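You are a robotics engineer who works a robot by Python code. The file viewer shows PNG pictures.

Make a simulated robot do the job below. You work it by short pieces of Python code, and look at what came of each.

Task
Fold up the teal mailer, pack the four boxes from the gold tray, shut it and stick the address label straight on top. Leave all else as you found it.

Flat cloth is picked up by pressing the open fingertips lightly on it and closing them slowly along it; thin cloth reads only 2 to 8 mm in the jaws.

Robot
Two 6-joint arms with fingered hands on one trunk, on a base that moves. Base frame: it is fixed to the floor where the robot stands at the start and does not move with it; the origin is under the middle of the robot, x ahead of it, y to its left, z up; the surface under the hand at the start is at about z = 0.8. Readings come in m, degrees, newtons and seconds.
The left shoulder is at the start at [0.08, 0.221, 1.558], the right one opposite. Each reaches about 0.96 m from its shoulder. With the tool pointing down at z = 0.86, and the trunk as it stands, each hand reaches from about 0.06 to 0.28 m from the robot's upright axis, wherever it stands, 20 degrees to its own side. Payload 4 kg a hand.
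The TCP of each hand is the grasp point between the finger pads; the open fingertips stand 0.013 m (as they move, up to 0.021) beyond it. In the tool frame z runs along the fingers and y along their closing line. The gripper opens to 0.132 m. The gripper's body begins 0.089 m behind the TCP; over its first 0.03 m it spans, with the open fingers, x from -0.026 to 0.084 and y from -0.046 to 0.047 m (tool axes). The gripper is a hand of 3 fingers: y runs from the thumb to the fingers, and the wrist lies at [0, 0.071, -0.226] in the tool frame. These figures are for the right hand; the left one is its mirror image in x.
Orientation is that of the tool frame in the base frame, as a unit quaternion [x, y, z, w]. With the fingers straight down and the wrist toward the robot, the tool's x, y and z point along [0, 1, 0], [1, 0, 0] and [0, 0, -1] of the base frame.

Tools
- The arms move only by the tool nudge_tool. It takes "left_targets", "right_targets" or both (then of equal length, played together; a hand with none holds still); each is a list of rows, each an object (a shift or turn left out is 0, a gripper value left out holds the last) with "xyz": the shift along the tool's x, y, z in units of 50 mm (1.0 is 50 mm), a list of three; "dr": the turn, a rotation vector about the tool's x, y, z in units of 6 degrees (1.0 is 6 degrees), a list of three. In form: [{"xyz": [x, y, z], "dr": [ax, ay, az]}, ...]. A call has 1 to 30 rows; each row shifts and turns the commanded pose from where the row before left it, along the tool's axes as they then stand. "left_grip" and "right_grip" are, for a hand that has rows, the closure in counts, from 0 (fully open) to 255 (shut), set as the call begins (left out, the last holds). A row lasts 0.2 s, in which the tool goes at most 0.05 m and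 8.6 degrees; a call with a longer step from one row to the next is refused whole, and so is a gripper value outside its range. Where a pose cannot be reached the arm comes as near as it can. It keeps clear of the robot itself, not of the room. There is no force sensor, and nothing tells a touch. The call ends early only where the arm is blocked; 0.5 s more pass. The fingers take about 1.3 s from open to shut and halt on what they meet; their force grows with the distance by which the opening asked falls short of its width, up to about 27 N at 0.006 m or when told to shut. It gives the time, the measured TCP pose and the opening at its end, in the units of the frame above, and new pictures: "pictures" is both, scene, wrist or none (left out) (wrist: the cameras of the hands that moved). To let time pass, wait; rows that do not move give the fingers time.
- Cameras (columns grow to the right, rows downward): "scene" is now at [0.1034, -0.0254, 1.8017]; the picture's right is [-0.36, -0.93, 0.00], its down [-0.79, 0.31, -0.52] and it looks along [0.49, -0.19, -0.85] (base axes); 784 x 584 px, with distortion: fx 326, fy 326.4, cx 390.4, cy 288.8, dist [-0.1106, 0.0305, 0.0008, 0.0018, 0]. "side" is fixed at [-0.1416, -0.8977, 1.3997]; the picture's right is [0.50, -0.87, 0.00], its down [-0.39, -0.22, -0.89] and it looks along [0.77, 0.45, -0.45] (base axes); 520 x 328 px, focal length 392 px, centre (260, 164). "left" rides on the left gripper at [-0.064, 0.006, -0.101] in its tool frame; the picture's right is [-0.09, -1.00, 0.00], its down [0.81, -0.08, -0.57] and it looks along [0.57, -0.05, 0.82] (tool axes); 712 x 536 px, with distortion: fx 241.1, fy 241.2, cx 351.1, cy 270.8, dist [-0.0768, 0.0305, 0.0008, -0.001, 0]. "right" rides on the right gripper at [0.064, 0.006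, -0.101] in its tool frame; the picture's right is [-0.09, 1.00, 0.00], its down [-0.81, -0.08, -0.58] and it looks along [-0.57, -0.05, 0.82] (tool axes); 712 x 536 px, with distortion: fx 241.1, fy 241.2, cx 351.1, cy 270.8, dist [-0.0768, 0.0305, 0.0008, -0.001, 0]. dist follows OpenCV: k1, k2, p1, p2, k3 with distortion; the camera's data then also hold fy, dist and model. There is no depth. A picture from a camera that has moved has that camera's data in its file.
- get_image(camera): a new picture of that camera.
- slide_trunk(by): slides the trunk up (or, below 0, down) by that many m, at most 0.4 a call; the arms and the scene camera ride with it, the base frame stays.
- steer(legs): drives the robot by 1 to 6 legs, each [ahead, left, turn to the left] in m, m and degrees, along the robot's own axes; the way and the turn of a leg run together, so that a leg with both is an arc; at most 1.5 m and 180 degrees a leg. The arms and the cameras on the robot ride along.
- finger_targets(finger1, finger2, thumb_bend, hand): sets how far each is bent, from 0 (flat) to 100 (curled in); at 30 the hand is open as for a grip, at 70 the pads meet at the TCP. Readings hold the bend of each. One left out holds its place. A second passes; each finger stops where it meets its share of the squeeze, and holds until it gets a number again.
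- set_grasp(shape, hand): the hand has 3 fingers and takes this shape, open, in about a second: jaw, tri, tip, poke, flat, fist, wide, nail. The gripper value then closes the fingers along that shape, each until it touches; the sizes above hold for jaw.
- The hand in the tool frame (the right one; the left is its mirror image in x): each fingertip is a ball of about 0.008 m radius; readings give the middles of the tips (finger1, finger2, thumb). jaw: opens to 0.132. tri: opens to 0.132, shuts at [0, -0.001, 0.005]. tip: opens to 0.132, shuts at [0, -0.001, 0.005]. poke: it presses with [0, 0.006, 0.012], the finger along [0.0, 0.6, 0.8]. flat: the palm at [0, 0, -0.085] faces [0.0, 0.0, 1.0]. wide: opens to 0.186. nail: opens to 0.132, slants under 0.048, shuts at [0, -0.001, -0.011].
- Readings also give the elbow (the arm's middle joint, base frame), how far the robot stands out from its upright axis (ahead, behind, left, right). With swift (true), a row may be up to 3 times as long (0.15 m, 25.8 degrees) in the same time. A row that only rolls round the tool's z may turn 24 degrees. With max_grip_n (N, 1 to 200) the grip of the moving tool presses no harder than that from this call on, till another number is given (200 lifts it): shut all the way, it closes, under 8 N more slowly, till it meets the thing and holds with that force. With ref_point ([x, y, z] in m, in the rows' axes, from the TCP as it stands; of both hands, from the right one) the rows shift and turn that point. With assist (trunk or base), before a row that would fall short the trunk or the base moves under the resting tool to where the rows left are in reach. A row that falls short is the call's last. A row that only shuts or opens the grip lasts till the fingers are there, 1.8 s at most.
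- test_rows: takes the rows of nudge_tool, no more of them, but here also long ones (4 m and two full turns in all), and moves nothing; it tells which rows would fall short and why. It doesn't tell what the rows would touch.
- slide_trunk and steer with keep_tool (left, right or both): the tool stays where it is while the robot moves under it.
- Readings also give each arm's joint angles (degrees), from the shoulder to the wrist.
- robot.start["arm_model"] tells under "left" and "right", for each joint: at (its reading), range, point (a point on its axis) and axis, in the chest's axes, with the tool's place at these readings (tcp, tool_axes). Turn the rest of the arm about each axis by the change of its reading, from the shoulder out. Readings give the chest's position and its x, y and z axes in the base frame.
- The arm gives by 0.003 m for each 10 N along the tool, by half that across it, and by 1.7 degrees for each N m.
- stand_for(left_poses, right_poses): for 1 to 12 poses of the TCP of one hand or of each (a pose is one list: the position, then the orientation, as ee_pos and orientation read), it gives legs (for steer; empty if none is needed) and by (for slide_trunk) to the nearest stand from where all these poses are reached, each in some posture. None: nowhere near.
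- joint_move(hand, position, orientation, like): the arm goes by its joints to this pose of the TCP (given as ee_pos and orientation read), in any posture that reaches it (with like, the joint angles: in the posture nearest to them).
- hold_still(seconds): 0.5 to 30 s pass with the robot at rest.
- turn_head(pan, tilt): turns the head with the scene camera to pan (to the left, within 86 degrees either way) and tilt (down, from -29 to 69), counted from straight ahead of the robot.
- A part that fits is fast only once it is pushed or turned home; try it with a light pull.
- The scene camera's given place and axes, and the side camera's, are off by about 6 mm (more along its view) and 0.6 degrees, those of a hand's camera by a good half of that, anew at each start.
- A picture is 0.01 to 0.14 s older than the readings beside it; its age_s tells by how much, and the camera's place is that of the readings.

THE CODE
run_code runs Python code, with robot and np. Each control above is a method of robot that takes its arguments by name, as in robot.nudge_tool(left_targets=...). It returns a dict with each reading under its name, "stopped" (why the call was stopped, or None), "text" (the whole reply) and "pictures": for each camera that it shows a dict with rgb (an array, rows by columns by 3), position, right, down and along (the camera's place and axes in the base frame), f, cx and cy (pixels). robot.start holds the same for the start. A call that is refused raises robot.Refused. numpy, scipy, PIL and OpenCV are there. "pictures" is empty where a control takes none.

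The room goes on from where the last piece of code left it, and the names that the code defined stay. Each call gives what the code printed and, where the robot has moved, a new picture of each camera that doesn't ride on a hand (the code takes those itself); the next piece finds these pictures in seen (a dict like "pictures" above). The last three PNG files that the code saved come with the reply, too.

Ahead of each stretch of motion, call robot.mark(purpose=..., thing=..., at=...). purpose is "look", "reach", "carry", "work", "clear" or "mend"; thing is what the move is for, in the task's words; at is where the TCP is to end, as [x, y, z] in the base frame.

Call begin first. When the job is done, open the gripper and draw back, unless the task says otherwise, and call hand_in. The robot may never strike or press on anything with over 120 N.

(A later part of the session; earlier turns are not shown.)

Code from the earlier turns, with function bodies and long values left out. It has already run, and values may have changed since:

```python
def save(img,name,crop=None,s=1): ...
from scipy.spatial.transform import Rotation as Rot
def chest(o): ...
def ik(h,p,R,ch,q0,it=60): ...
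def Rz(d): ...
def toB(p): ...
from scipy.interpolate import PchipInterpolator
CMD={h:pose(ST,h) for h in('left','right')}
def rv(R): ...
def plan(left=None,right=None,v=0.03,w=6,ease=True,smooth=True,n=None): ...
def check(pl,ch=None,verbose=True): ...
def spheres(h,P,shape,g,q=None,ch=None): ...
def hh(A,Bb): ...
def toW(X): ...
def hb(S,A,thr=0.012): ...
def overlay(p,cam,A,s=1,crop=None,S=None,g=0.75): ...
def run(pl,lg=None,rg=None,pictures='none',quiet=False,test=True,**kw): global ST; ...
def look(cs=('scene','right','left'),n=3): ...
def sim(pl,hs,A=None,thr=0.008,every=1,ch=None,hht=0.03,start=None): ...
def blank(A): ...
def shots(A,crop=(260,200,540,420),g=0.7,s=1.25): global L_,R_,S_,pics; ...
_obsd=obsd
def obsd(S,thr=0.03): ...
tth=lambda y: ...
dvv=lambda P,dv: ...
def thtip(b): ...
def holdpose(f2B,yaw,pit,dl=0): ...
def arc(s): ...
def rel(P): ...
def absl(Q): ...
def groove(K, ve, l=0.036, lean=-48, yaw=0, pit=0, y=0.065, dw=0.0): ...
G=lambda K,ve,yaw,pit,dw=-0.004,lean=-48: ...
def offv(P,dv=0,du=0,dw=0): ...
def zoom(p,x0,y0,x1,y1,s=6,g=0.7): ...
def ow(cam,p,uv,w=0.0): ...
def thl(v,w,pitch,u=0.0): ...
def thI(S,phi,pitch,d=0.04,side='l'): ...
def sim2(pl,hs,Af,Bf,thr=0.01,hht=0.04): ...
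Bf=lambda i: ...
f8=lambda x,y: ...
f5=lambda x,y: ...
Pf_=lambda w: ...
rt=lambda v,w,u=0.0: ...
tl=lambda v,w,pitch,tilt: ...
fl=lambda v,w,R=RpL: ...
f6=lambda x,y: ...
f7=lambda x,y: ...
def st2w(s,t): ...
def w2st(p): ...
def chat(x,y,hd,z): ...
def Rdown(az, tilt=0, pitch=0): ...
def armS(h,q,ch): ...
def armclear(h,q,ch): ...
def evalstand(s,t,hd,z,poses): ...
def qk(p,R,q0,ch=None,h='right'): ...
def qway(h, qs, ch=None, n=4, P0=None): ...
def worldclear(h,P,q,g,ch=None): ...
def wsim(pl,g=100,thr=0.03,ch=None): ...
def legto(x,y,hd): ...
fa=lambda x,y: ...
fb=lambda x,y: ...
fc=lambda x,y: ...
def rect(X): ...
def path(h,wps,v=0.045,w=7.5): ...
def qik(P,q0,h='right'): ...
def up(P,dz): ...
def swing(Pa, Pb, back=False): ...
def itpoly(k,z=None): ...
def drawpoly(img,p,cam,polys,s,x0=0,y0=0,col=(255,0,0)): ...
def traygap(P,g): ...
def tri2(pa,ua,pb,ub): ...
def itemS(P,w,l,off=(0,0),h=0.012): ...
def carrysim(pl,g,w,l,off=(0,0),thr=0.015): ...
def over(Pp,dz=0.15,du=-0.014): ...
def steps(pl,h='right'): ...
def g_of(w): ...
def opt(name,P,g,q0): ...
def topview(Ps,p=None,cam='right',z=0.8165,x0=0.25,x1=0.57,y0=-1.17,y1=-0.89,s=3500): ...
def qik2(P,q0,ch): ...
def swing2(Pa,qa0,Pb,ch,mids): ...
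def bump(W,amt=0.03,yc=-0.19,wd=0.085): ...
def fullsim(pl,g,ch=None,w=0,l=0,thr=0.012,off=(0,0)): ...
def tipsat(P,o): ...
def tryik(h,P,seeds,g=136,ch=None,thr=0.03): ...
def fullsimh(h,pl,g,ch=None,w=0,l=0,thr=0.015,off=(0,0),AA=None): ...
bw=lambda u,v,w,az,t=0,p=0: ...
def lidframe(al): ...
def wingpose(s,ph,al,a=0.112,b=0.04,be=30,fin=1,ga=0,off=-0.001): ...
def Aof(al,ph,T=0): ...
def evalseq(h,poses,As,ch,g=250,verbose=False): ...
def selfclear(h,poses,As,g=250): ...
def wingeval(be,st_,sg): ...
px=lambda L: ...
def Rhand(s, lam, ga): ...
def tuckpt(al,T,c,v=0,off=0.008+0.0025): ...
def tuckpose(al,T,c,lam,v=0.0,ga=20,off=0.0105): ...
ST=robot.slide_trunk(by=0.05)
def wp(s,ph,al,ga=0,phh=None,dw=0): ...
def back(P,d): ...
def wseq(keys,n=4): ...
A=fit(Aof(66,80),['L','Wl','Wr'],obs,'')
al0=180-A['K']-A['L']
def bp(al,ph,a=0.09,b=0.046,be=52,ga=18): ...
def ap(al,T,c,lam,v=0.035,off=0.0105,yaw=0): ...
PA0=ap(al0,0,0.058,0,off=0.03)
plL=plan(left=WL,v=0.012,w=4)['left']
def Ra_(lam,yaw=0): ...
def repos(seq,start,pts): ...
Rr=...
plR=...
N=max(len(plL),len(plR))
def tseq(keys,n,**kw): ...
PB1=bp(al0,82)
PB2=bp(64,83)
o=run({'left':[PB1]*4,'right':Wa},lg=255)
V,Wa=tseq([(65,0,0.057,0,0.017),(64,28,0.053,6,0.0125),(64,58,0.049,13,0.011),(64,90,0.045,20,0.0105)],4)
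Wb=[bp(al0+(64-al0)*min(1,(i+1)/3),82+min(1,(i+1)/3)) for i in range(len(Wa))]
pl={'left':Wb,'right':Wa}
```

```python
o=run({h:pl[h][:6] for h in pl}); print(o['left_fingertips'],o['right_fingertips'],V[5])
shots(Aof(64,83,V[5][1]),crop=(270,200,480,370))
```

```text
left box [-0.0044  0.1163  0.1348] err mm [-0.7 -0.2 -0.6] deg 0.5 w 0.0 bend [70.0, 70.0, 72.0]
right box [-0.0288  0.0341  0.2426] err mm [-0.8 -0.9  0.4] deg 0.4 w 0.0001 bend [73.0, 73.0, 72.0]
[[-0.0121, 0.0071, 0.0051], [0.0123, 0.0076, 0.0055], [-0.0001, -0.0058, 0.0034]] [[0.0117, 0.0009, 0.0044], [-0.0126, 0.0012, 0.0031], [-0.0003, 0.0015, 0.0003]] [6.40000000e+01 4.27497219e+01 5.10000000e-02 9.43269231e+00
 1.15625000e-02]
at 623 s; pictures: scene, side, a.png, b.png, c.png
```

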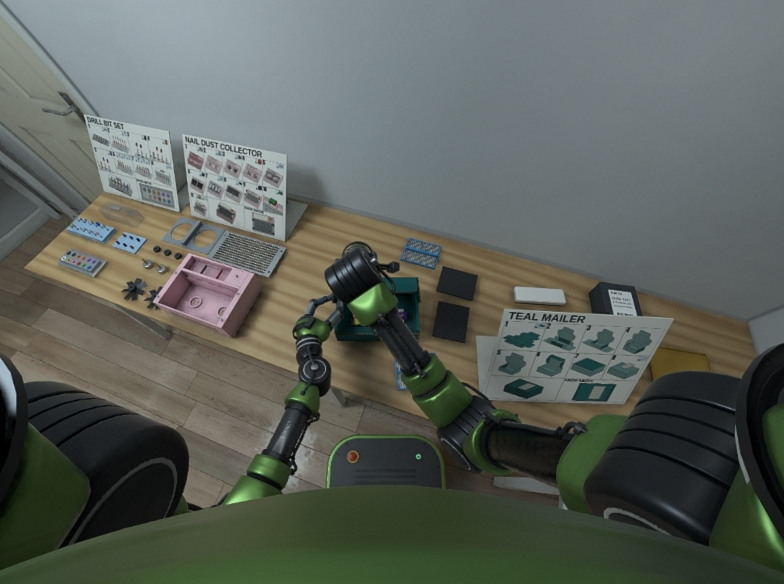

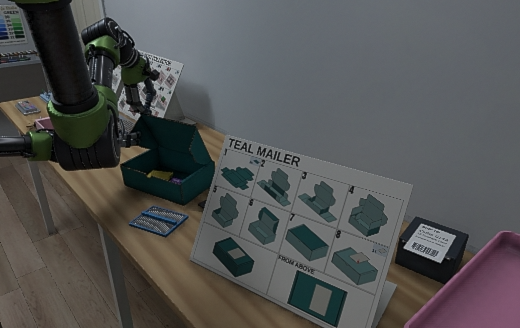

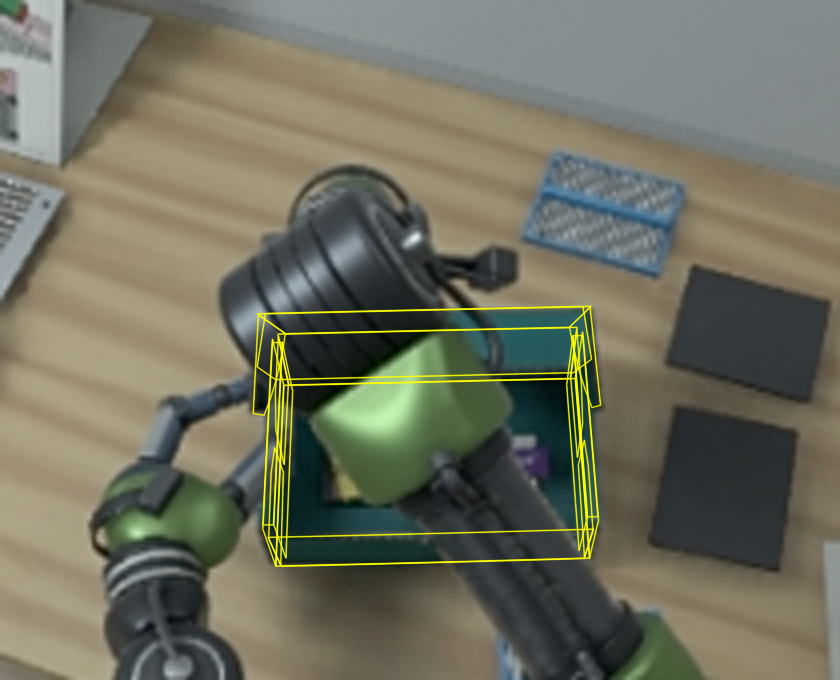

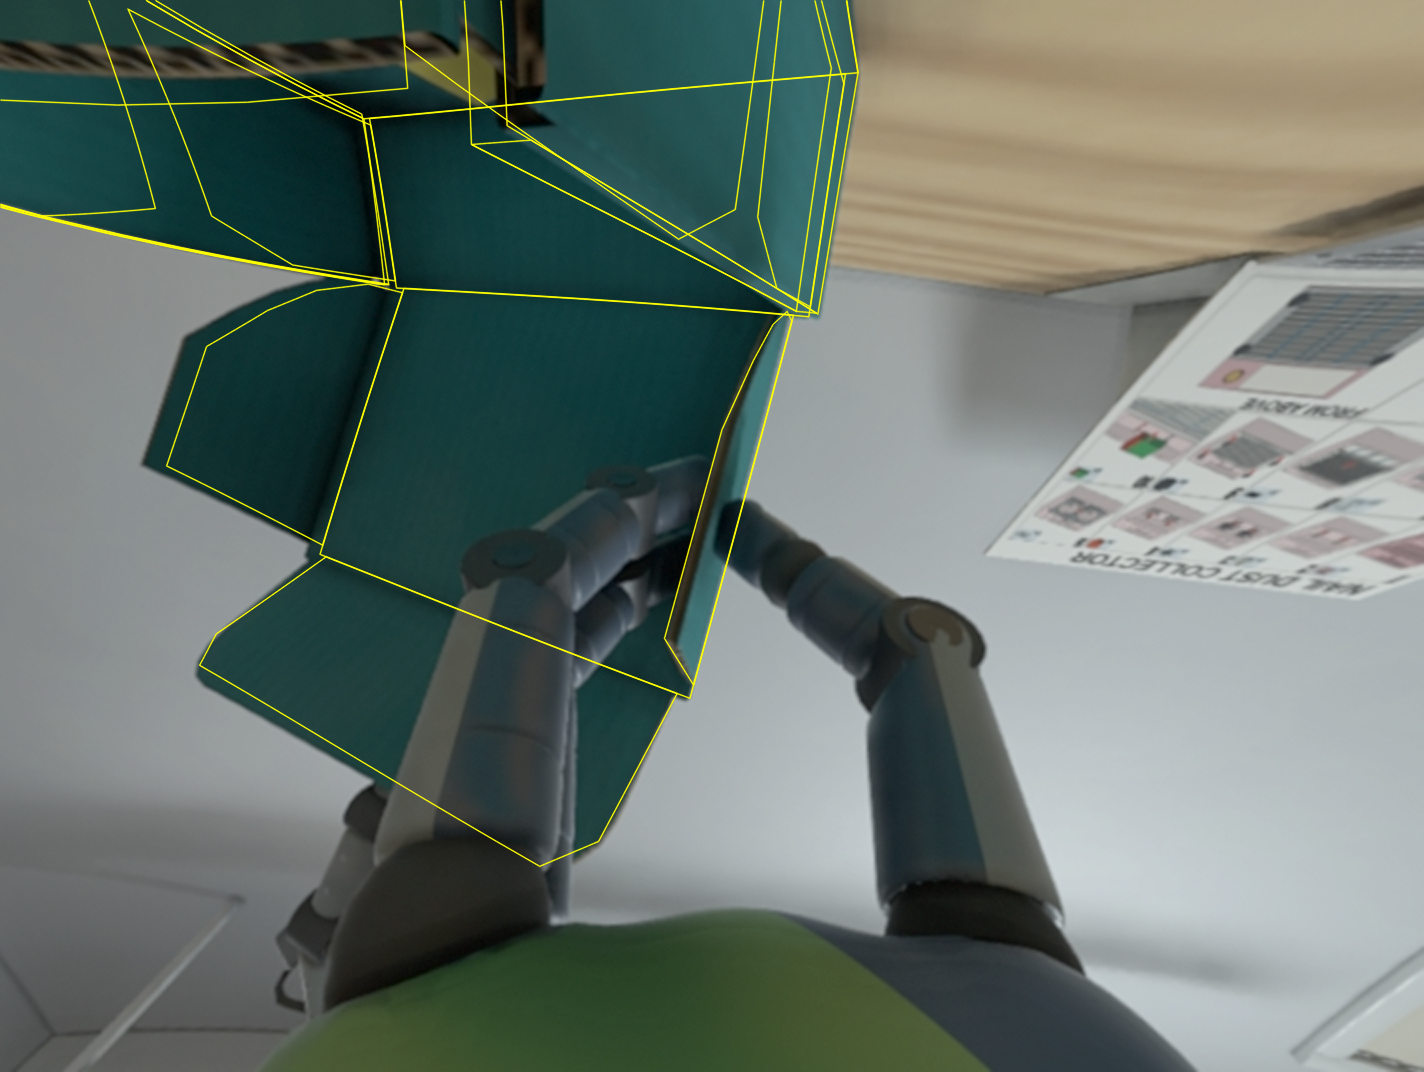

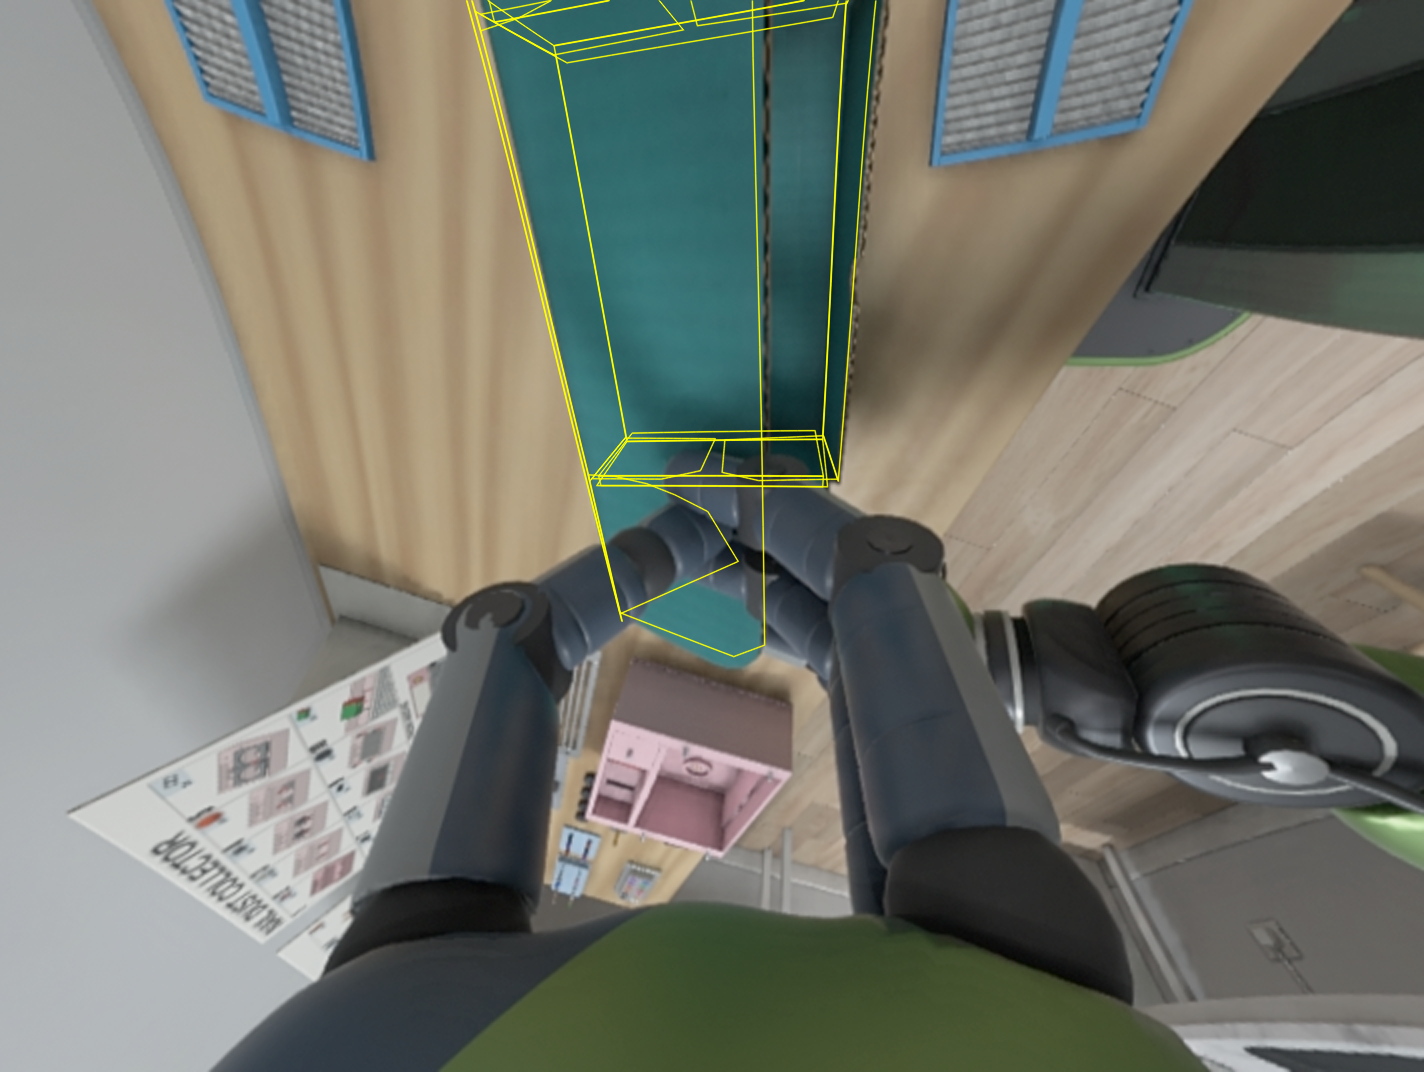

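```python
o=run({h:pl[h][6:] for h in pl}); print(o['left_fingertips'],o['right_fingertips'])
pics=look(('left','right'),1); L_=pics['left']; R_=pics['right']
save(overlay(L_,'left',Aof(64,83,90),2),'b.png'); save(overlay(R_,'right',Aof(64,83,90),2),'c.png')
```

```text
left box [-0.0046  0.117   0.1352] err mm [-0.9  0.5 -0.2] deg 0.5 w 0.0 bend [71.0, 71.0, 71.0]
right box [-0.0323  0.0351  0.2033] err mm [-1.8  0.1  0.7] deg 0.4 w 0.0001 bend [74.0, 73.0, 73.0]
[[-0.0116, 0.0061, 0.0062], [0.0127, 0.0074, 0.004], [0.0005, -0.0072, 0.004]] [[0.0123, 0.0, 0.0034], [-0.0126, 0.0012, 0.0031], [-0.0003, 0.0015, 0.0003]]
at 628 s; pictures: scene, side, b.png, c.png
```

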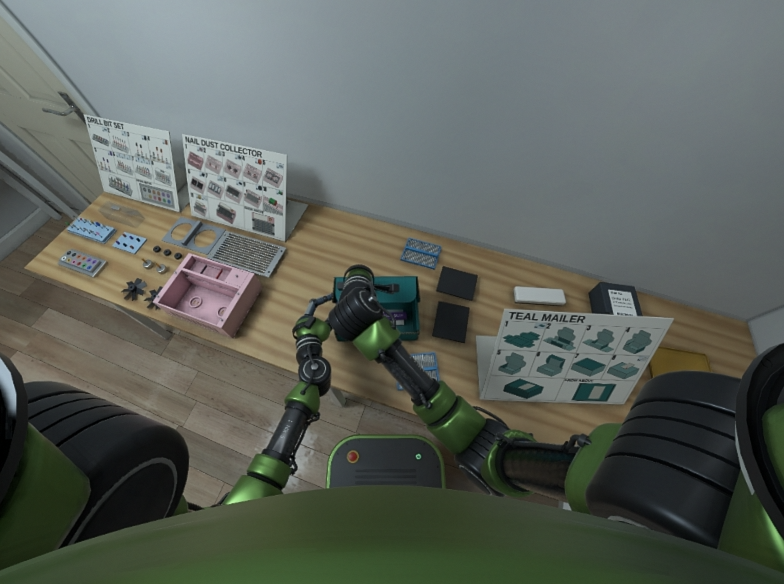

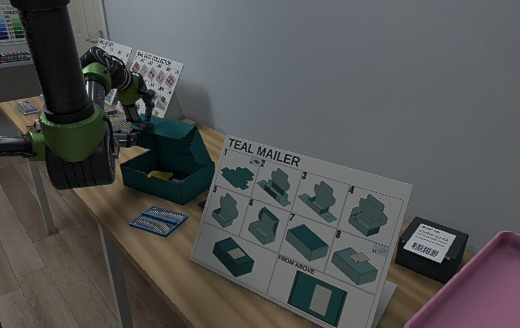

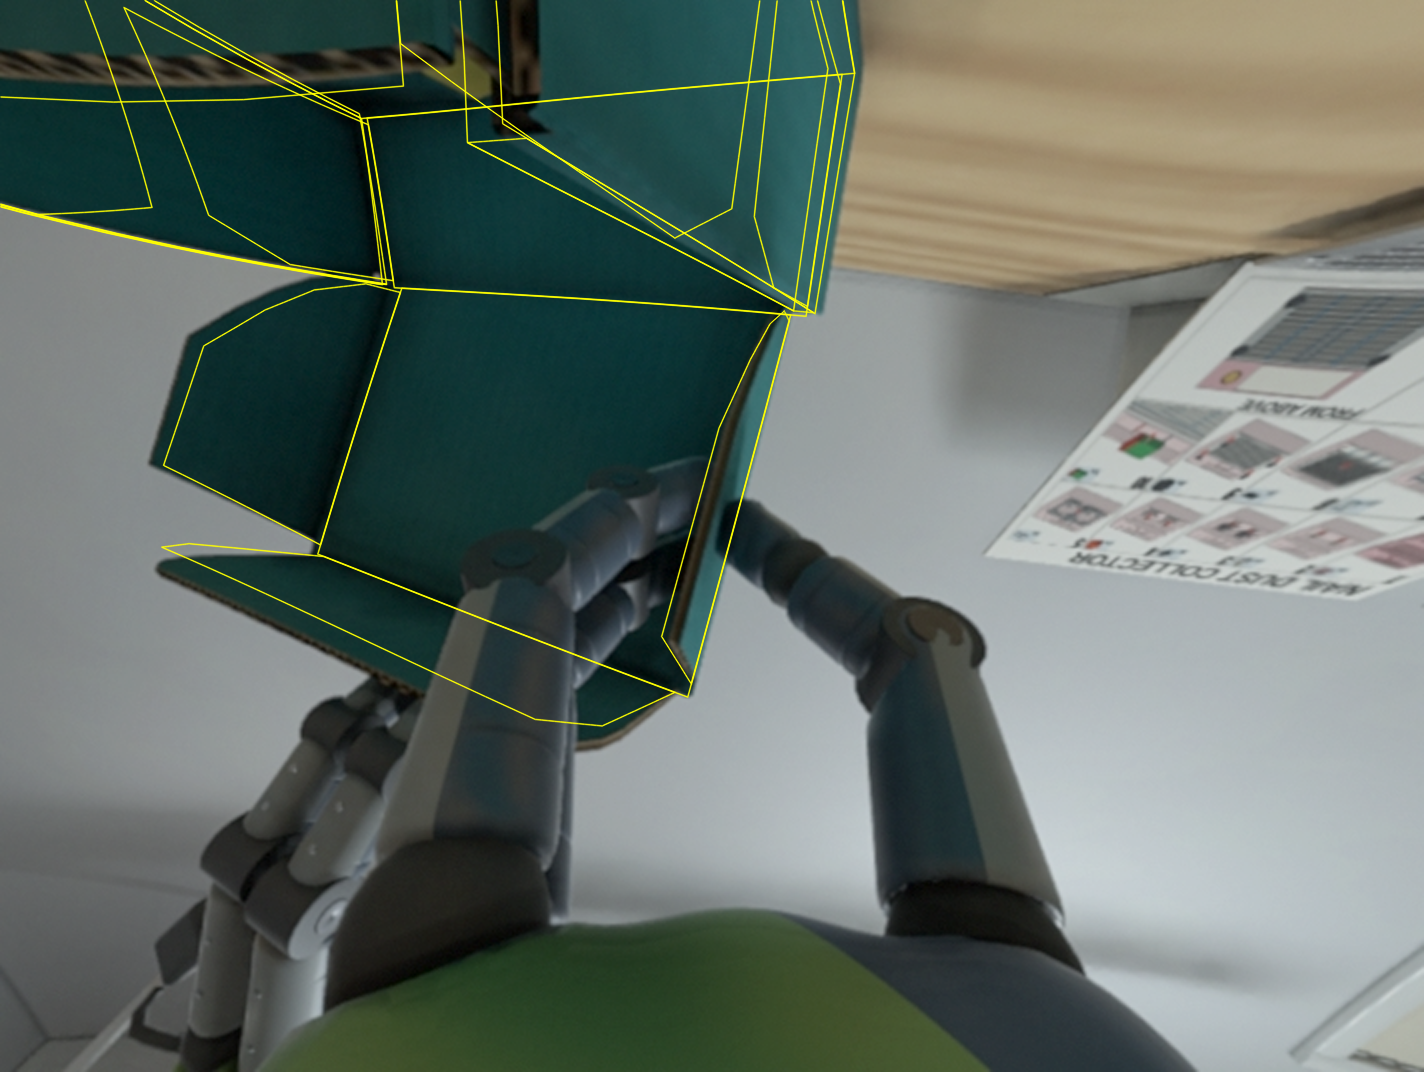

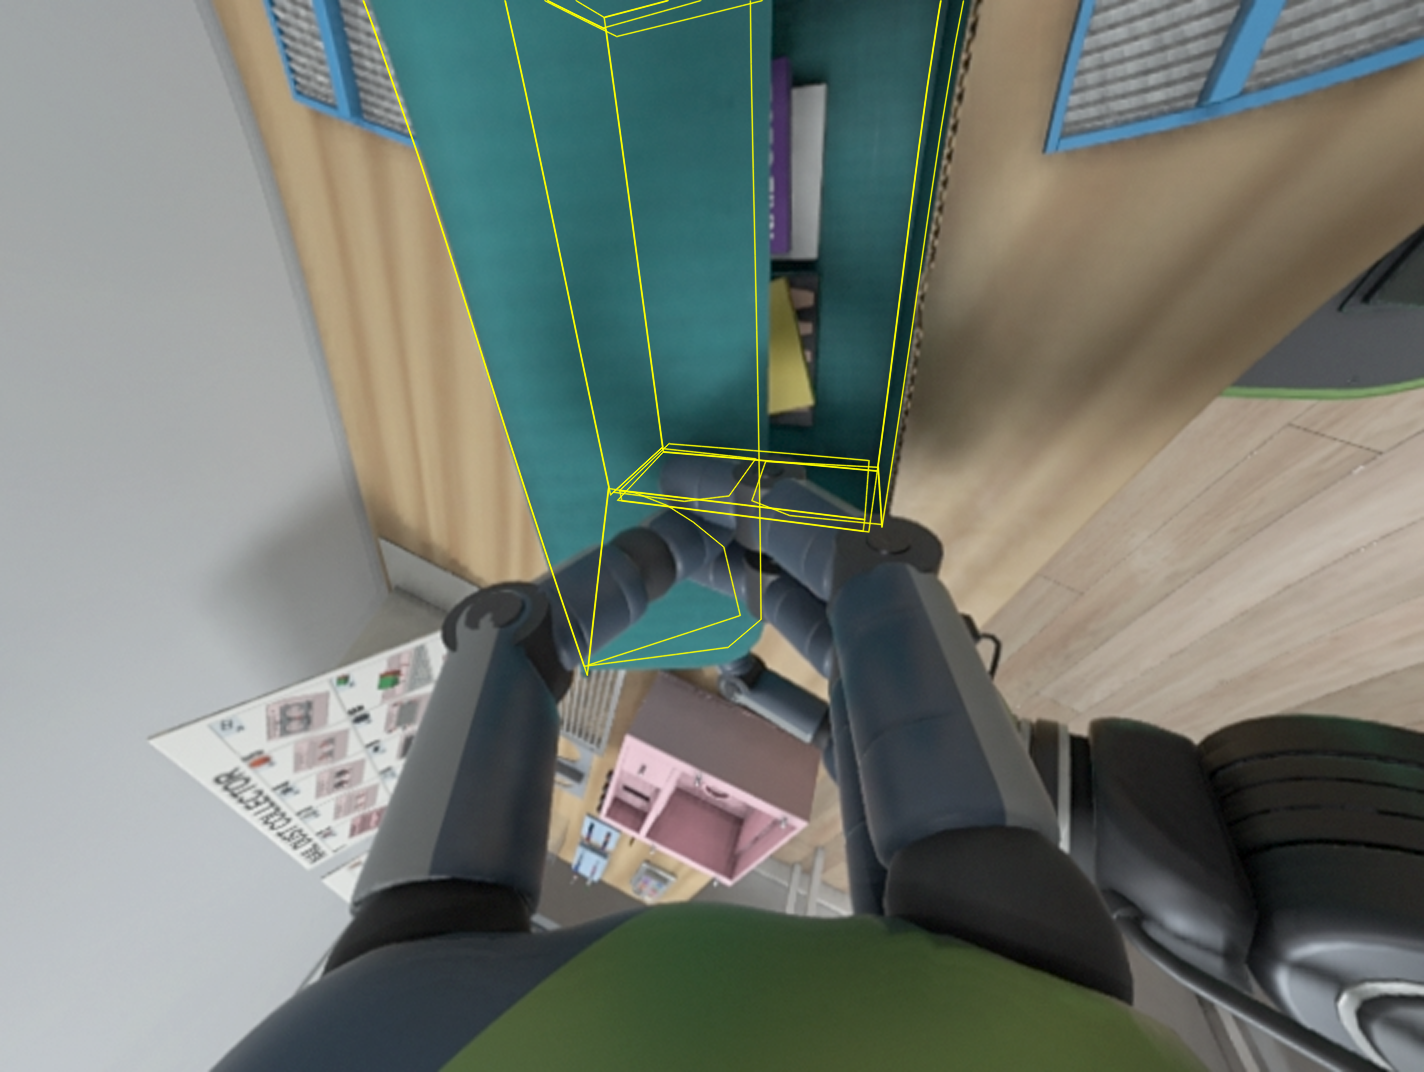

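```python
ch=chest(ST); AC=Aof(64,83,84)
def bblock(v,ga,yaw,u=0.0915,w=0.052,lam=0):
    R=Rz(yaw)@Rhand(1,lam,ga); return (toW(np.array([u,v,w]))-R@np.array([-0.012,0.002,0.003]),R)
for v_ in (0.06,0.075):
  for ga in (45,58):
    for yaw in (0,-12,-22):
        P=bblock(v_,ga,yaw); q_,e=ik('left',*P,ch,np.array([0,25,0,60,10,-80,-85.]),200); S=spheres('left',P,'jaw',255,q_)
        print(v_,ga,yaw,q_.round(0),round(e,4),P[1][:,2].round(2),str(hb(S,AC,0.02)).replace("'",""),_obsd(S))
```

```text
0.06 45 0 [ -2.  31.   0.  47.   5. -77. -87.] 0.0002 [ 0.02 -0.71 -0.71] {K: (3, f12), L: (3, f12), eKl: (14, th1), Sl: (16, th0), Wl: (9, cam)} {}
0.06 45 -12 [ -2.  38.   0.  34.   5. -73. -99.] 0.0001 [-0.13 -0.69 -0.71] {K: (2, f12), L: (2, f12)} {}
0.06 45 -22 [  -3.   49.    0.   12.    5.  -63. -110.] 0.0017 [-0.25 -0.66 -0.71] {K: (1, f12), L: (2, f12)} {}
0.06 58 0 [  3.  34.   0.  35.  19. -70. -97.] 0.0001 [ 0.02 -0.85 -0.53] {K: (3, f12), L: (3, f12), eKl: (14, th1), Sl: (16, th0), Wl: (18, f10)} {}
0.06 58 -12 [   2.   42.    0.   22.   18.  -69. -109.] 0.0127 [-0.16 -0.83 -0.53] {K: (3, f12), L: (3, f12)} {}
0.06 58 -22 [   1.   43.    0.   22.   16.  -72. -117.] 0.0309 [-0.3  -0.79 -0.53] {K: (2, f12), L: (3, f12)} {}
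0.075 45 0 [ -1.  30.   0.  47.   5. -77. -89.] 0.0002 [ 0.02 -0.71 -0.71] {K: (3, f12), L: (3, f12), eKl: (14, th1), Sl: (17, th1)} {}
0.075 45 -12 [  -1.   37.    0.   35.    5.  -73. -101.] 0.0001 [-0.13 -0.69 -0.71] {K: (2, f12), L: (2, f12)} {}
0.075 45 -22 [  -2.   49.    0.   12.    5.  -63. -111.] 0.001 [-0.25 -0.66 -0.71] {K: (1, f12), L: (2, f12)} {}
0.075 58 0 [  4.  34.   0.  35.  19. -71. -99.] 0.0001 [ 0.02 -0.85 -0.53] {K: (3, f12), L: (3, f12), eKl: (14, th1), Sl: (17, th1), Wl: (15, f10)} {}
0.075 58 -12 [   3.   42.    0.   22.   18.  -69. -111.] 0.0128 [-0.16 -0.83 -0.53] {K: (3, f12), L: (3, f12), Wl: (19, f11)} {}
0.075 58 -22 [   2.   43.    0.   22.   16.  -72. -118.] 0.0309 [-0.3  -0.79 -0.53] {K: (2, f12), L: (3, f12)} {}
at 628 s; pictures: none, as the robot has not moved
```

```python
PBk=bblock(0.06,47,-7,u=0.0935)
def slerpR(R0,R1,f): return R0@Rot.from_rotvec(rv(R0.T@R1)*f).as_matrix()
PBo=offv(back(PB2,0.036),dv=0.004)
pl1={'left':[PB2,PB2]+plan(left=[PBo],v=0.013)['left']}
sim(pl1,{'left':('jaw',255,195),'right':('jaw',255,255)},AC,0.008,hht=0.03)
cm=dict(CMD); CMD['left']=PBo
R0_b=PBo[1]; R1_b=PBk[1]
W=[(toW(np.array([-0.03,0.165,0.138])),slerpR(R0_b,R1_b,0.18)),(toW(np.array([0.035,0.185,0.128])),slerpR(R0_b,R1_b,0.55)),(toW(np.array([0.098,0.15,0.105])),slerpR(R0_b,R1_b,0.92)),offv(back(PBk,0.035),du=0.008),PBk]
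pl2=plan(left=W,v=0.028,w=7.5); 
st0=ST; ST=dict(ST); ST['left_joint angles']=check(pl1,verbose=False)['left'][-1] if False else ST['left_joint angles']
sim(pl2,{'left':('jaw',195,255),'right':('jaw',255,255)},AC,0.012,hht=0.03); print(steps(pl2,'left')); ST=st0; CMD.update(cm)
```

```text
left rows 6 min margin 40 max err 0.0002 max joint step 2 end q [-14. -26.   0. 100. -97. -32.   7.]
0  L{Wl: (8, f12)}
3  L{Wl: (5, f22)}
4  L{Wl: (1, f22)}
5  L{Wl: (3, f22)}
left rows 17 min margin 31 max err 0.0001 max joint step 29 end q [ -2.  36.   0.  37.   7. -73. -96.]
0  L{Wl: (7, f22)}
15  L{K: (11, f12), L: (11, f12)}
16  L{K: (4, f12), L: (5, f12)}
(np.float64(0.0259), np.float64(7.4))
at 628 s; pictures: none, as the robot has not moved
```

```python
zw=bp(64,83,ga=0)[1][:,2]
PBo=(PB2[0]-zw*0.044+[0,0.001,-0.003],PB2[1])
pl1={'left':[PB2,PB2]+plan(left=[PBo],v=0.015)['left']}
sim(pl1,{'left':('jaw',255,195),'right':('jaw',255,255)},AC,0.008,hht=0.03)
robot.mark(purpose='reach',thing='back wall of the mailer, to brace it',at=PBk[0].tolist())
o=run(pl1,lg=195)
pics=look(('left','right'),1); L_=pics['left']; R_=pics['right']
save(overlay(L_,'left',AC,2),'b.png'); save(overlay(R_,'right',AC,2),'c.png')
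W=[(toW(np.array([-0.04,0.165,0.14])),slerpR(R0_b,R1_b,0.18)),(toW(np.array([0.03,0.187,0.128])),slerpR(R0_b,R1_b,0.55)),(toW(np.array([0.098,0.15,0.105])),slerpR(R0_b,R1_b,0.92)),offv(back(PBk,0.035),du=0.008),offv(PBk,du=0.003)]
pl2=plan(left=W,v=0.028,w=7.5)
sim(pl2,{'left':('jaw',195,255),'right':('jaw',255,255)},AC,0.012,hht=0.03)
```

```text
left rows 6 min margin 39 max err 0.0002 max joint step 2 end q [-19. -27.   0. 100. -95. -37.   7.]
0  L{Wl: (8, f12)}
left box [-0.0478  0.122   0.1408] err mm [-1.3  0.3 -0.9] deg 0.5 w 0.0293 bend [61.0, 61.0, 61.0]
left rows 17 min margin 31 max err 0.0001 max joint step 31 end q [ -1.  38.   0.  33.   7. -72. -96.]
0  L{Wl: (8, f22)}
16  L{K: (7, f11), L: (7, f11)}
at 631 s; pictures: scene, side, b.png, c.png
```

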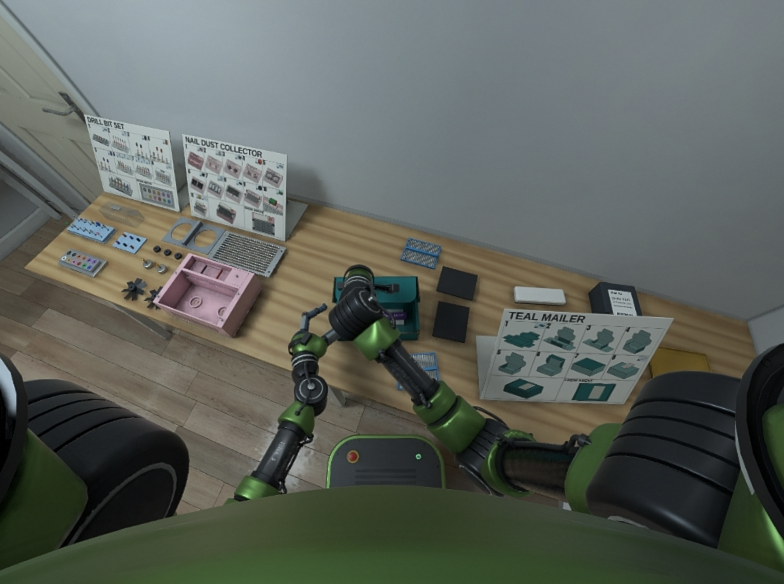

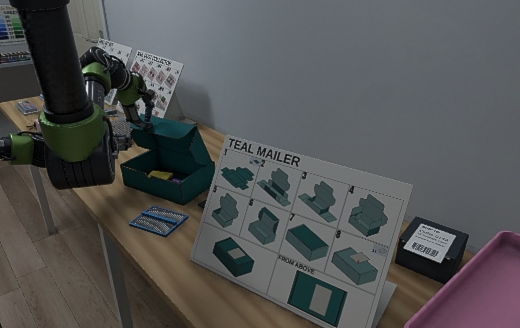

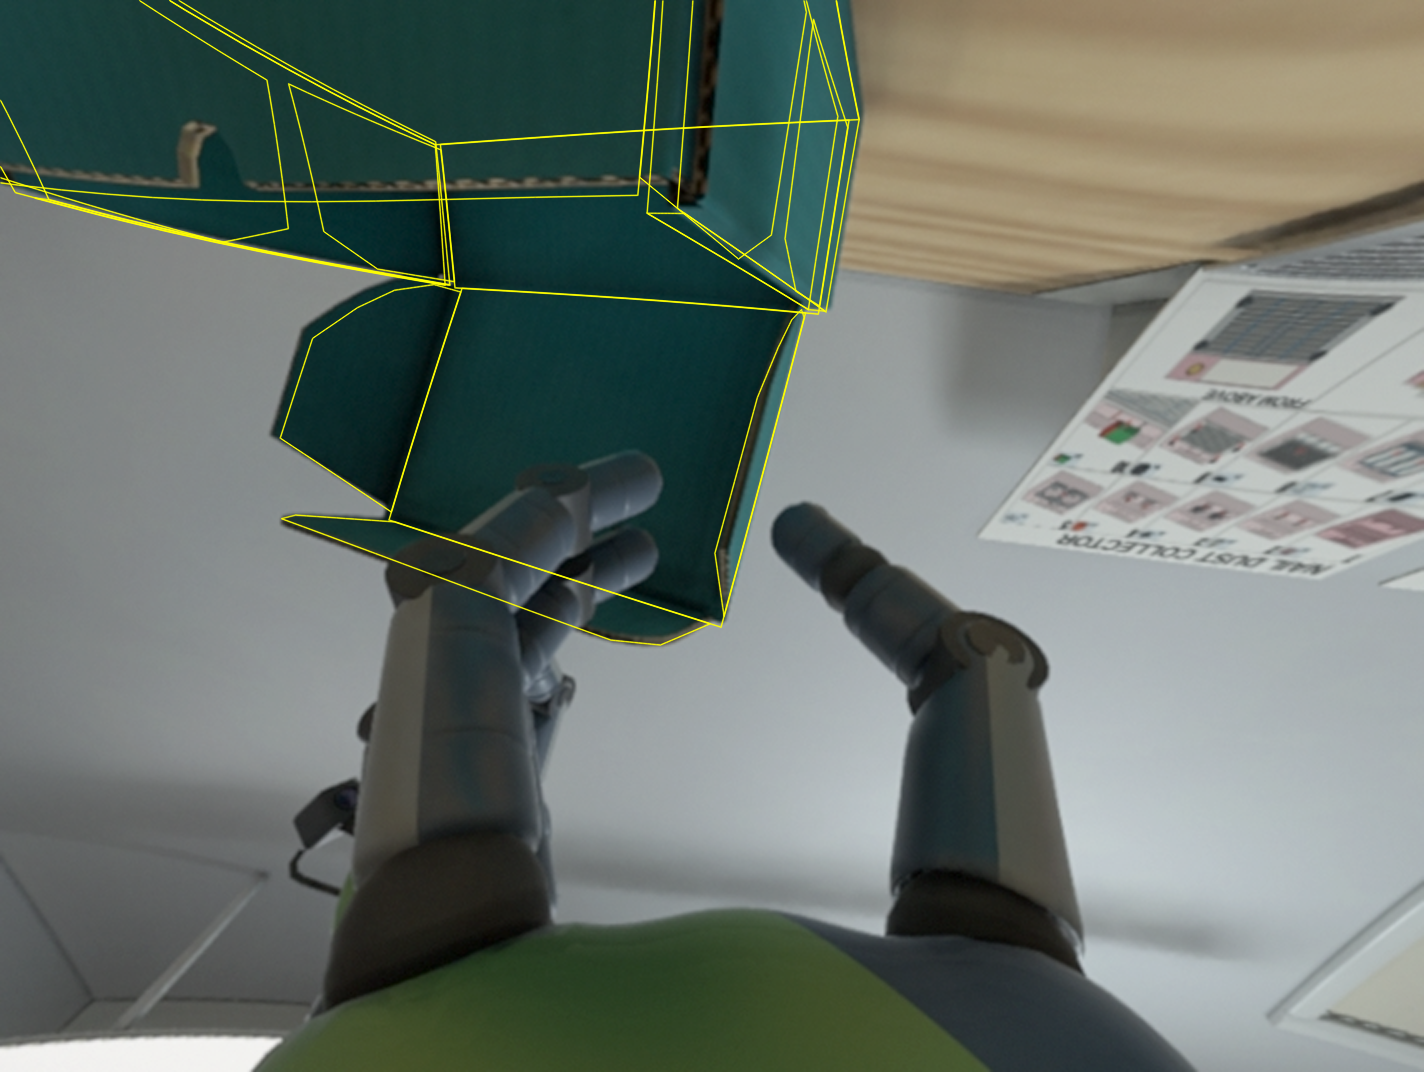

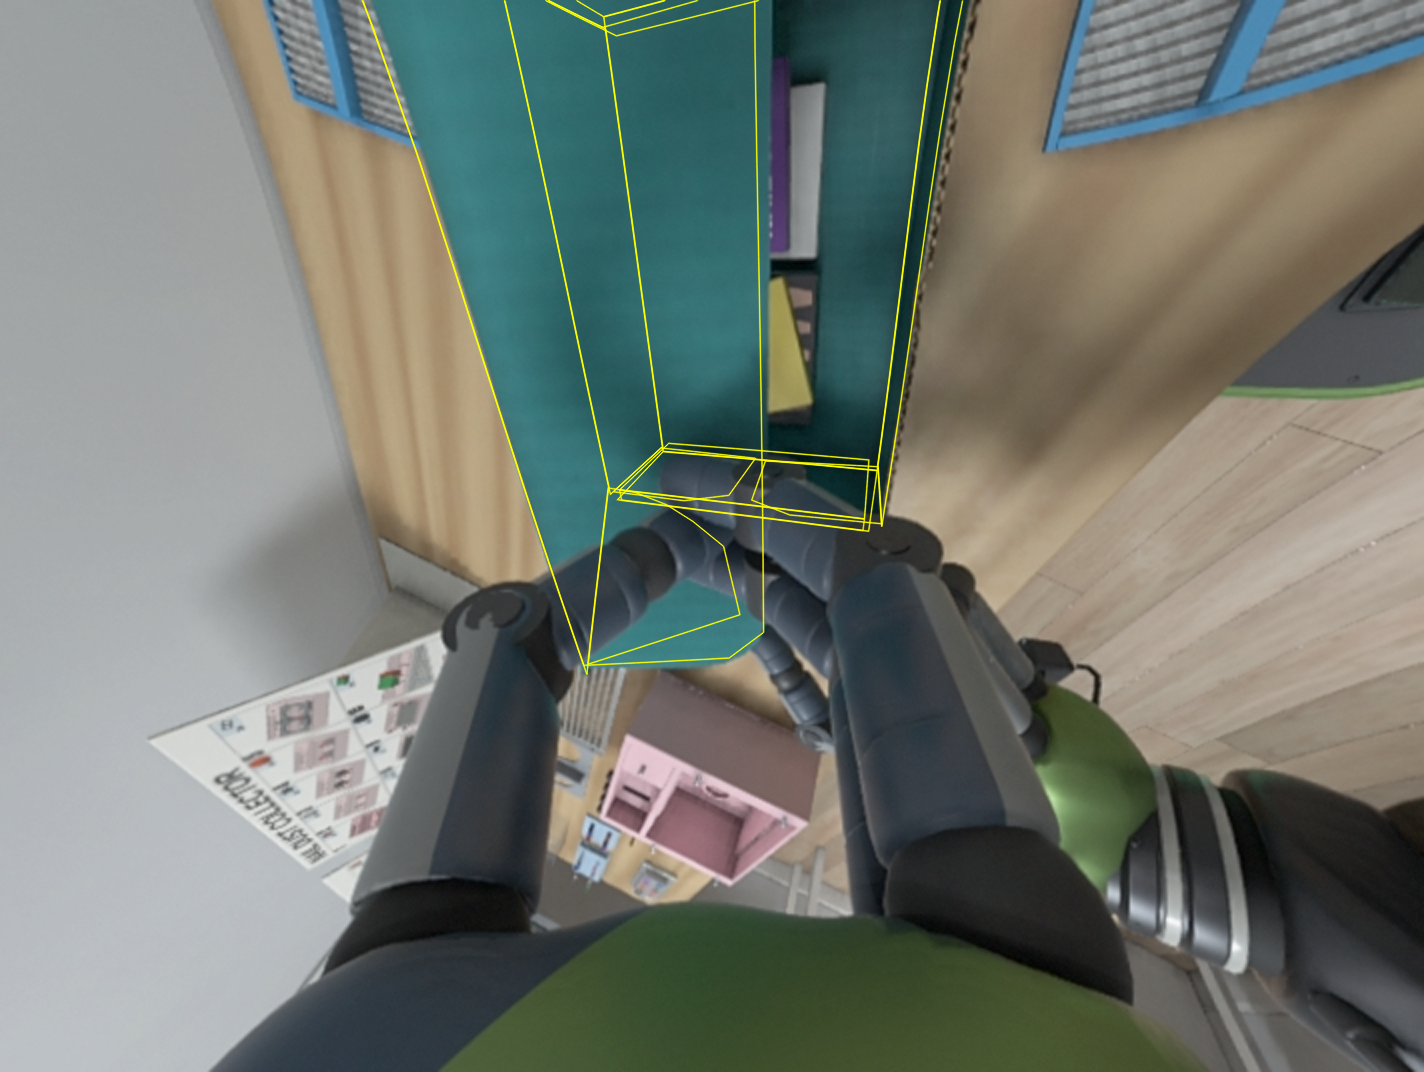

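```python
W=[(toW(np.array([-0.048,0.16,0.14])),Rhand(1,62,18)),(toW(np.array([0.01,0.19,0.125])),Rhand(1,35,24)),(toW(np.array([0.09,0.16,0.10])),Rz(-4)@Rhand(1,8,38)),offv(back(PBk,0.035),du=0.008),offv(PBk,du=0.002)]
pl2=plan(left=W,v=0.028,w=7.5)
sim(pl2,{'left':('jaw',195,255),'right':('jaw',255,255)},AC,0.012,hht=0.04); print(check(pl2,verbose=False)['left'][::2].round(0))
```

```text
left rows 17 min margin 31 max err 0.0001 max joint step 17 end q [ -1.  37.   0.  34.   7. -72. -96.]
0  L{Wl: (9, f22)}
15  L{K: (12, f12), L: (12, f12)}
16  HH(0.0379, fore, wrist) L{K: (6, f12), L: (6, f11)}
[[-17. -28.   0. 103. -86. -36.  -3.]
 [-13. -28.   0. 110. -62. -39. -27.]
 [ -4. -24.   0. 114. -35. -46. -60.]
 [  3. -12.   0. 109. -18. -62. -82.]
 [  6.   2.   0.  97.  -9. -75. -92.]
 [  6.  17.   0.  78.  -2. -83. -97.]
 [  4.  28.   0.  58.   3. -82. -98.]
 [  1.  37.   0.  39.   7. -77. -98.]
 [ -1.  37.   0.  34.   7. -72. -96.]]
at 631 s; pictures: none, as the robot has not moved
```

```python
TCb=np.array([0,0.001,0.0028])
print(toB(ap(64,84,0.046,20,off=0.012)[0]),toB(CMD['right'][0]))
KEYS=[(64,87,0.0465,20,0.0105),(52,94,0.0445,26,0.0105),(40,101,0.0425,32,0.0105),(30,104,0.0415,38,0.0105)]
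KEYS2=[(30,104,0.0415,38,0.0105),(24,103,0.041,42,0.0105),(19,99,0.0408,45,0.0105)]
cm=dict(CMD); st0=ST; ST=dict(ST); ST['left_joint angles']=check(pl2,verbose=False)['left'][-1]; CMD['left']=PBk
V,Wa=tseq(KEYS+KEYS2[1:],3)
Q=check({'right':Wa})['right']; SL=spheres('left',PBk,'jaw',255,ST['left_joint angles'])
for v_,P,q_ in list(zip(V,Wa,Q))[::2]:
    S=spheres('right',P,'jaw',255,q_); a_=Aof(v_[0],88,v_[1]); print(v_[:2].round(0),str(hb(S,a_,0.012)).replace("'",""),hh(SL,S),obsd(S),'tip',blank(a_)['T'][2].round(3))
ST=st0; CMD.update(cm)
o=run(pl2,lg=255)
pics=look(('left','scene'),1); save(overlay(pics['left'],'left',AC,2),'b.png'); save(overlay(pics['scene'],'scene',AC,4,(270,200,480,370)),'a.png')
```

```text
[-0.03208455  0.035       0.20628625] [-0.03055552  0.035       0.20252083]
right rows 15 min margin 40 max err 0.0000 max joint step 5 end q [-59.  -7.   0.  86. -91. -57. -79.]
[60. 89.] {T: (0, th2)} (0.0397, 'fore', 'wrist') {} tip [-0.052 -0.09   0.17 ]
[52. 94.] {T: (-1, th2)} (0.0498, 'fore', 'wrist') {} tip [-0.061 -0.09   0.147]
[44. 99.] {L: (10, th1), T: (-3, th2)} (0.0679, 'fore', 'wrist') {} tip [-0.065 -0.09   0.122]
[ 36. 102.] {L: (6, th1), T: (-4, th2)} (0.0903, 'fore', 'wrist') {} tip [-0.067 -0.09   0.101]
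[ 30. 104.] {L: (3, th1), T: (-4, th2)} (0.1131, 'fore', 'wrist') {} tip [-0.067 -0.09   0.084]
[ 26. 103.] {L: (3, th1), T: (-4, th2)} (0.13, 'fore', 'wrist') {} tip [-0.068 -0.09   0.073]
[ 22. 102.] {F: (6, f12), L: (3, th1), T: (-4, th2)} (0.1329, 'cam', 'th1') {} tip [-0.069 -0.09   0.064]
[19. 99.] {F: (-3, f12), L: (3, th1), T: (-4, th2)} (0.1363, 'cam', 'th1') {} tip [-0.072 -0.09   0.056]
left box [0.1087 0.0641 0.051 ] err mm [ 0.9  2.  -1.6] deg 0.2 w 0.0 bend [73.0, 72.0, 71.0]
at 636 s; pictures: scene, side, b.png, a.png
```

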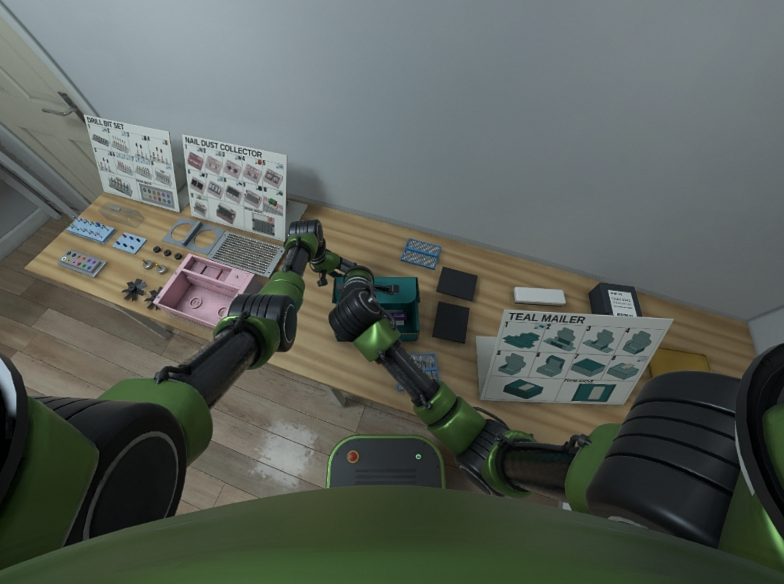

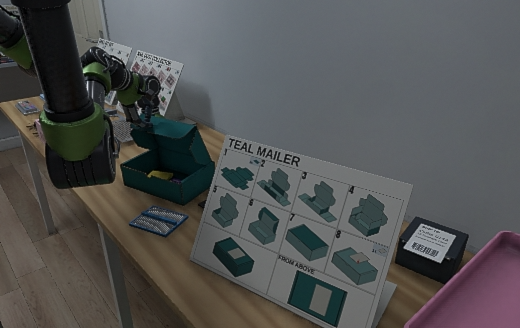

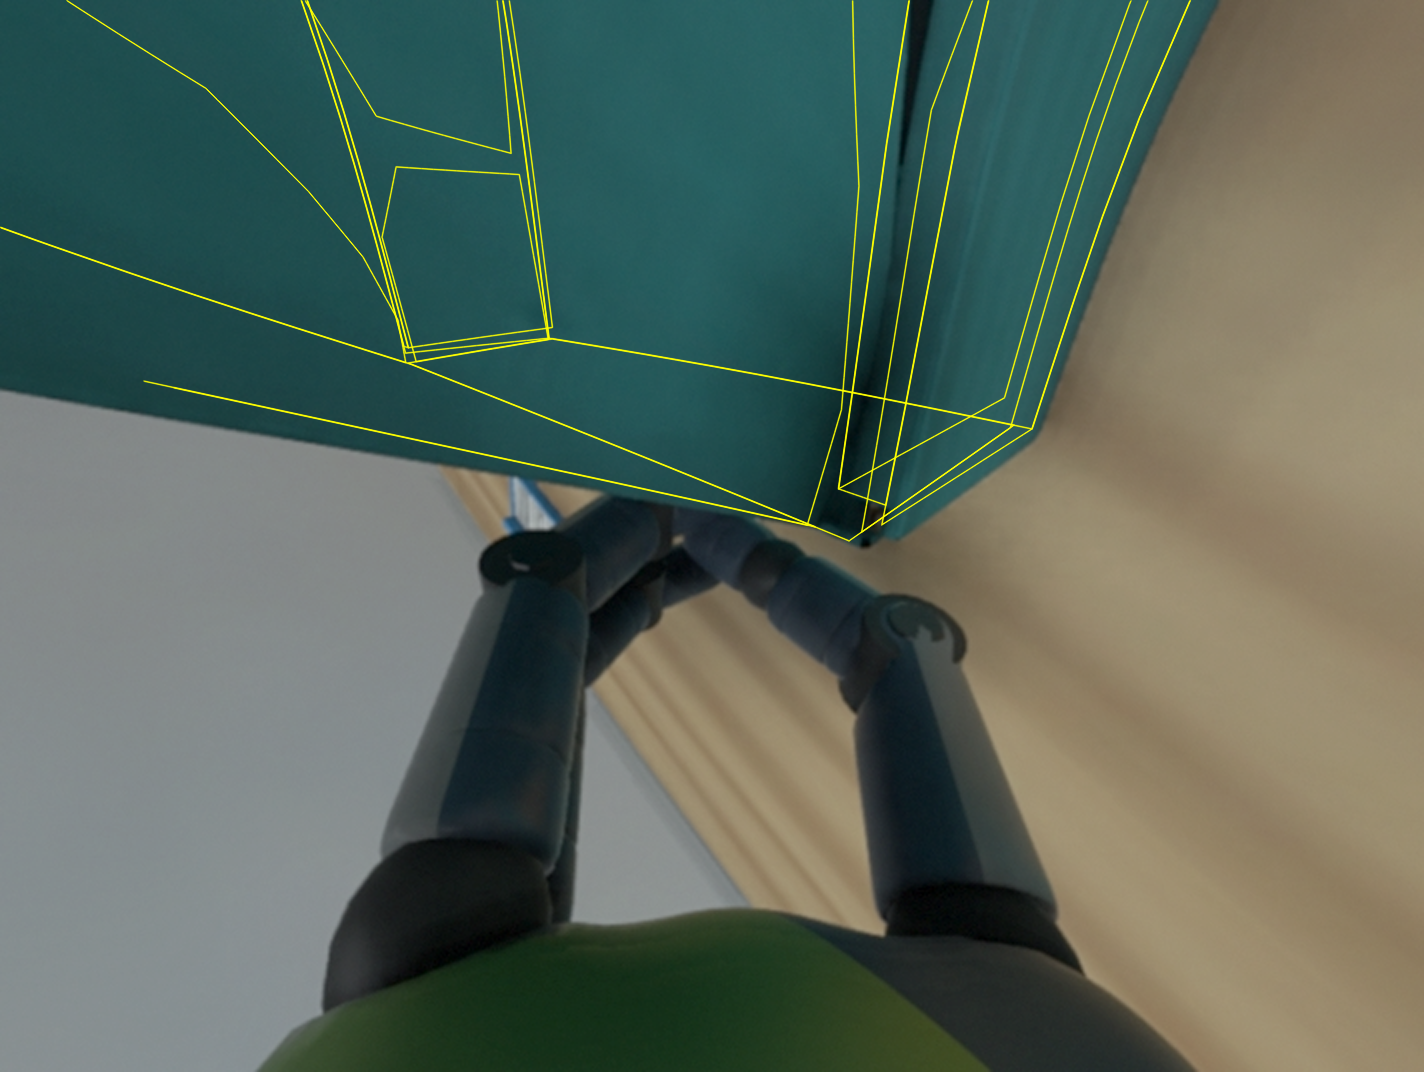

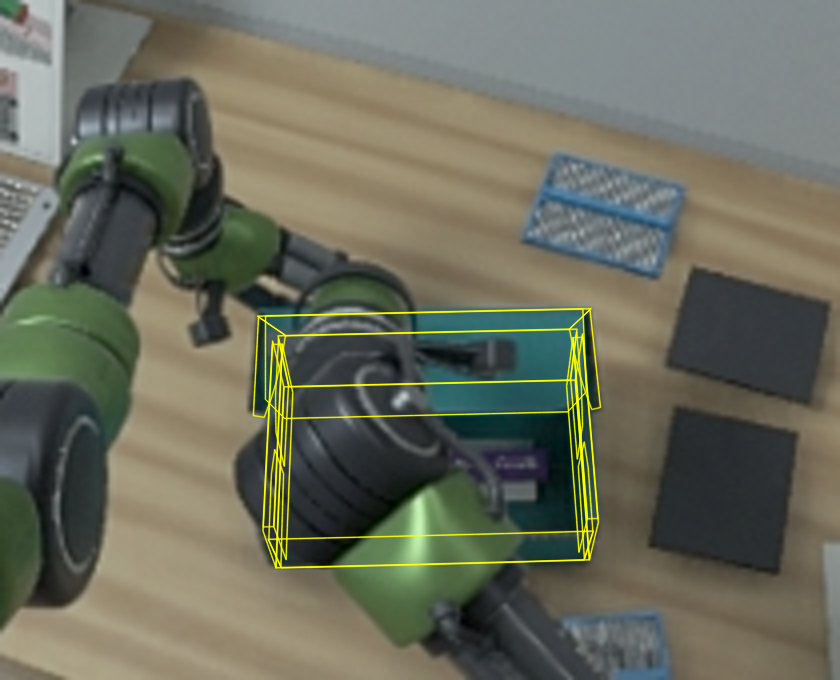

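```python
robot.mark(purpose='work',thing='shut the lid with the tuck inside',at=ap(*KEYS2[-1][:4])[0].tolist())
V,Wa=tseq(KEYS+KEYS2[1:],4)
PBk2=offv(PBk,du=-0.0015)
Wb=[offv(PBk,du=0.0),PBk2]+[PBk2]*5
o=run({'left':Wb,'right':Wa[:7]}); print(V[6],o['right_fingertips'])
AC=Aof(V[6][0],88,V[6][1])
pics=look(('left','scene','right','side'),2); save(overlay(pics['left'],'left',AC,2),'b.png'); save(np.hstack([overlay(pics['scene'],'scene',AC,4,(270,200,480,370)),zoom(pics['side'],115,90,235,226,5)]),'a.png'); save(overlay(pics['right'],'right',AC,2),'c.png')
```

```text
left box [0.1032 0.0644 0.0513] err mm [-1.2  2.3 -1.3] deg 0.4 w 0.0 bend [73.0, 72.0, 71.0]
right box [-0.0626  0.0325  0.1473] err mm [-1.  -2.5 -0.6] deg 0.4 w 0.0001 bend [74.0, 73.0, 73.0]
[4.28465909e+01 9.96437500e+01 4.29062500e-02 3.05000000e+01
 1.05000000e-02] [[0.0117, 0.0003, 0.0032], [-0.0125, 0.0026, 0.0029], [-0.0003, 0.0015, 0.0003]]
at 644 s; pictures: scene, side, b.png, a.png, c.png
```

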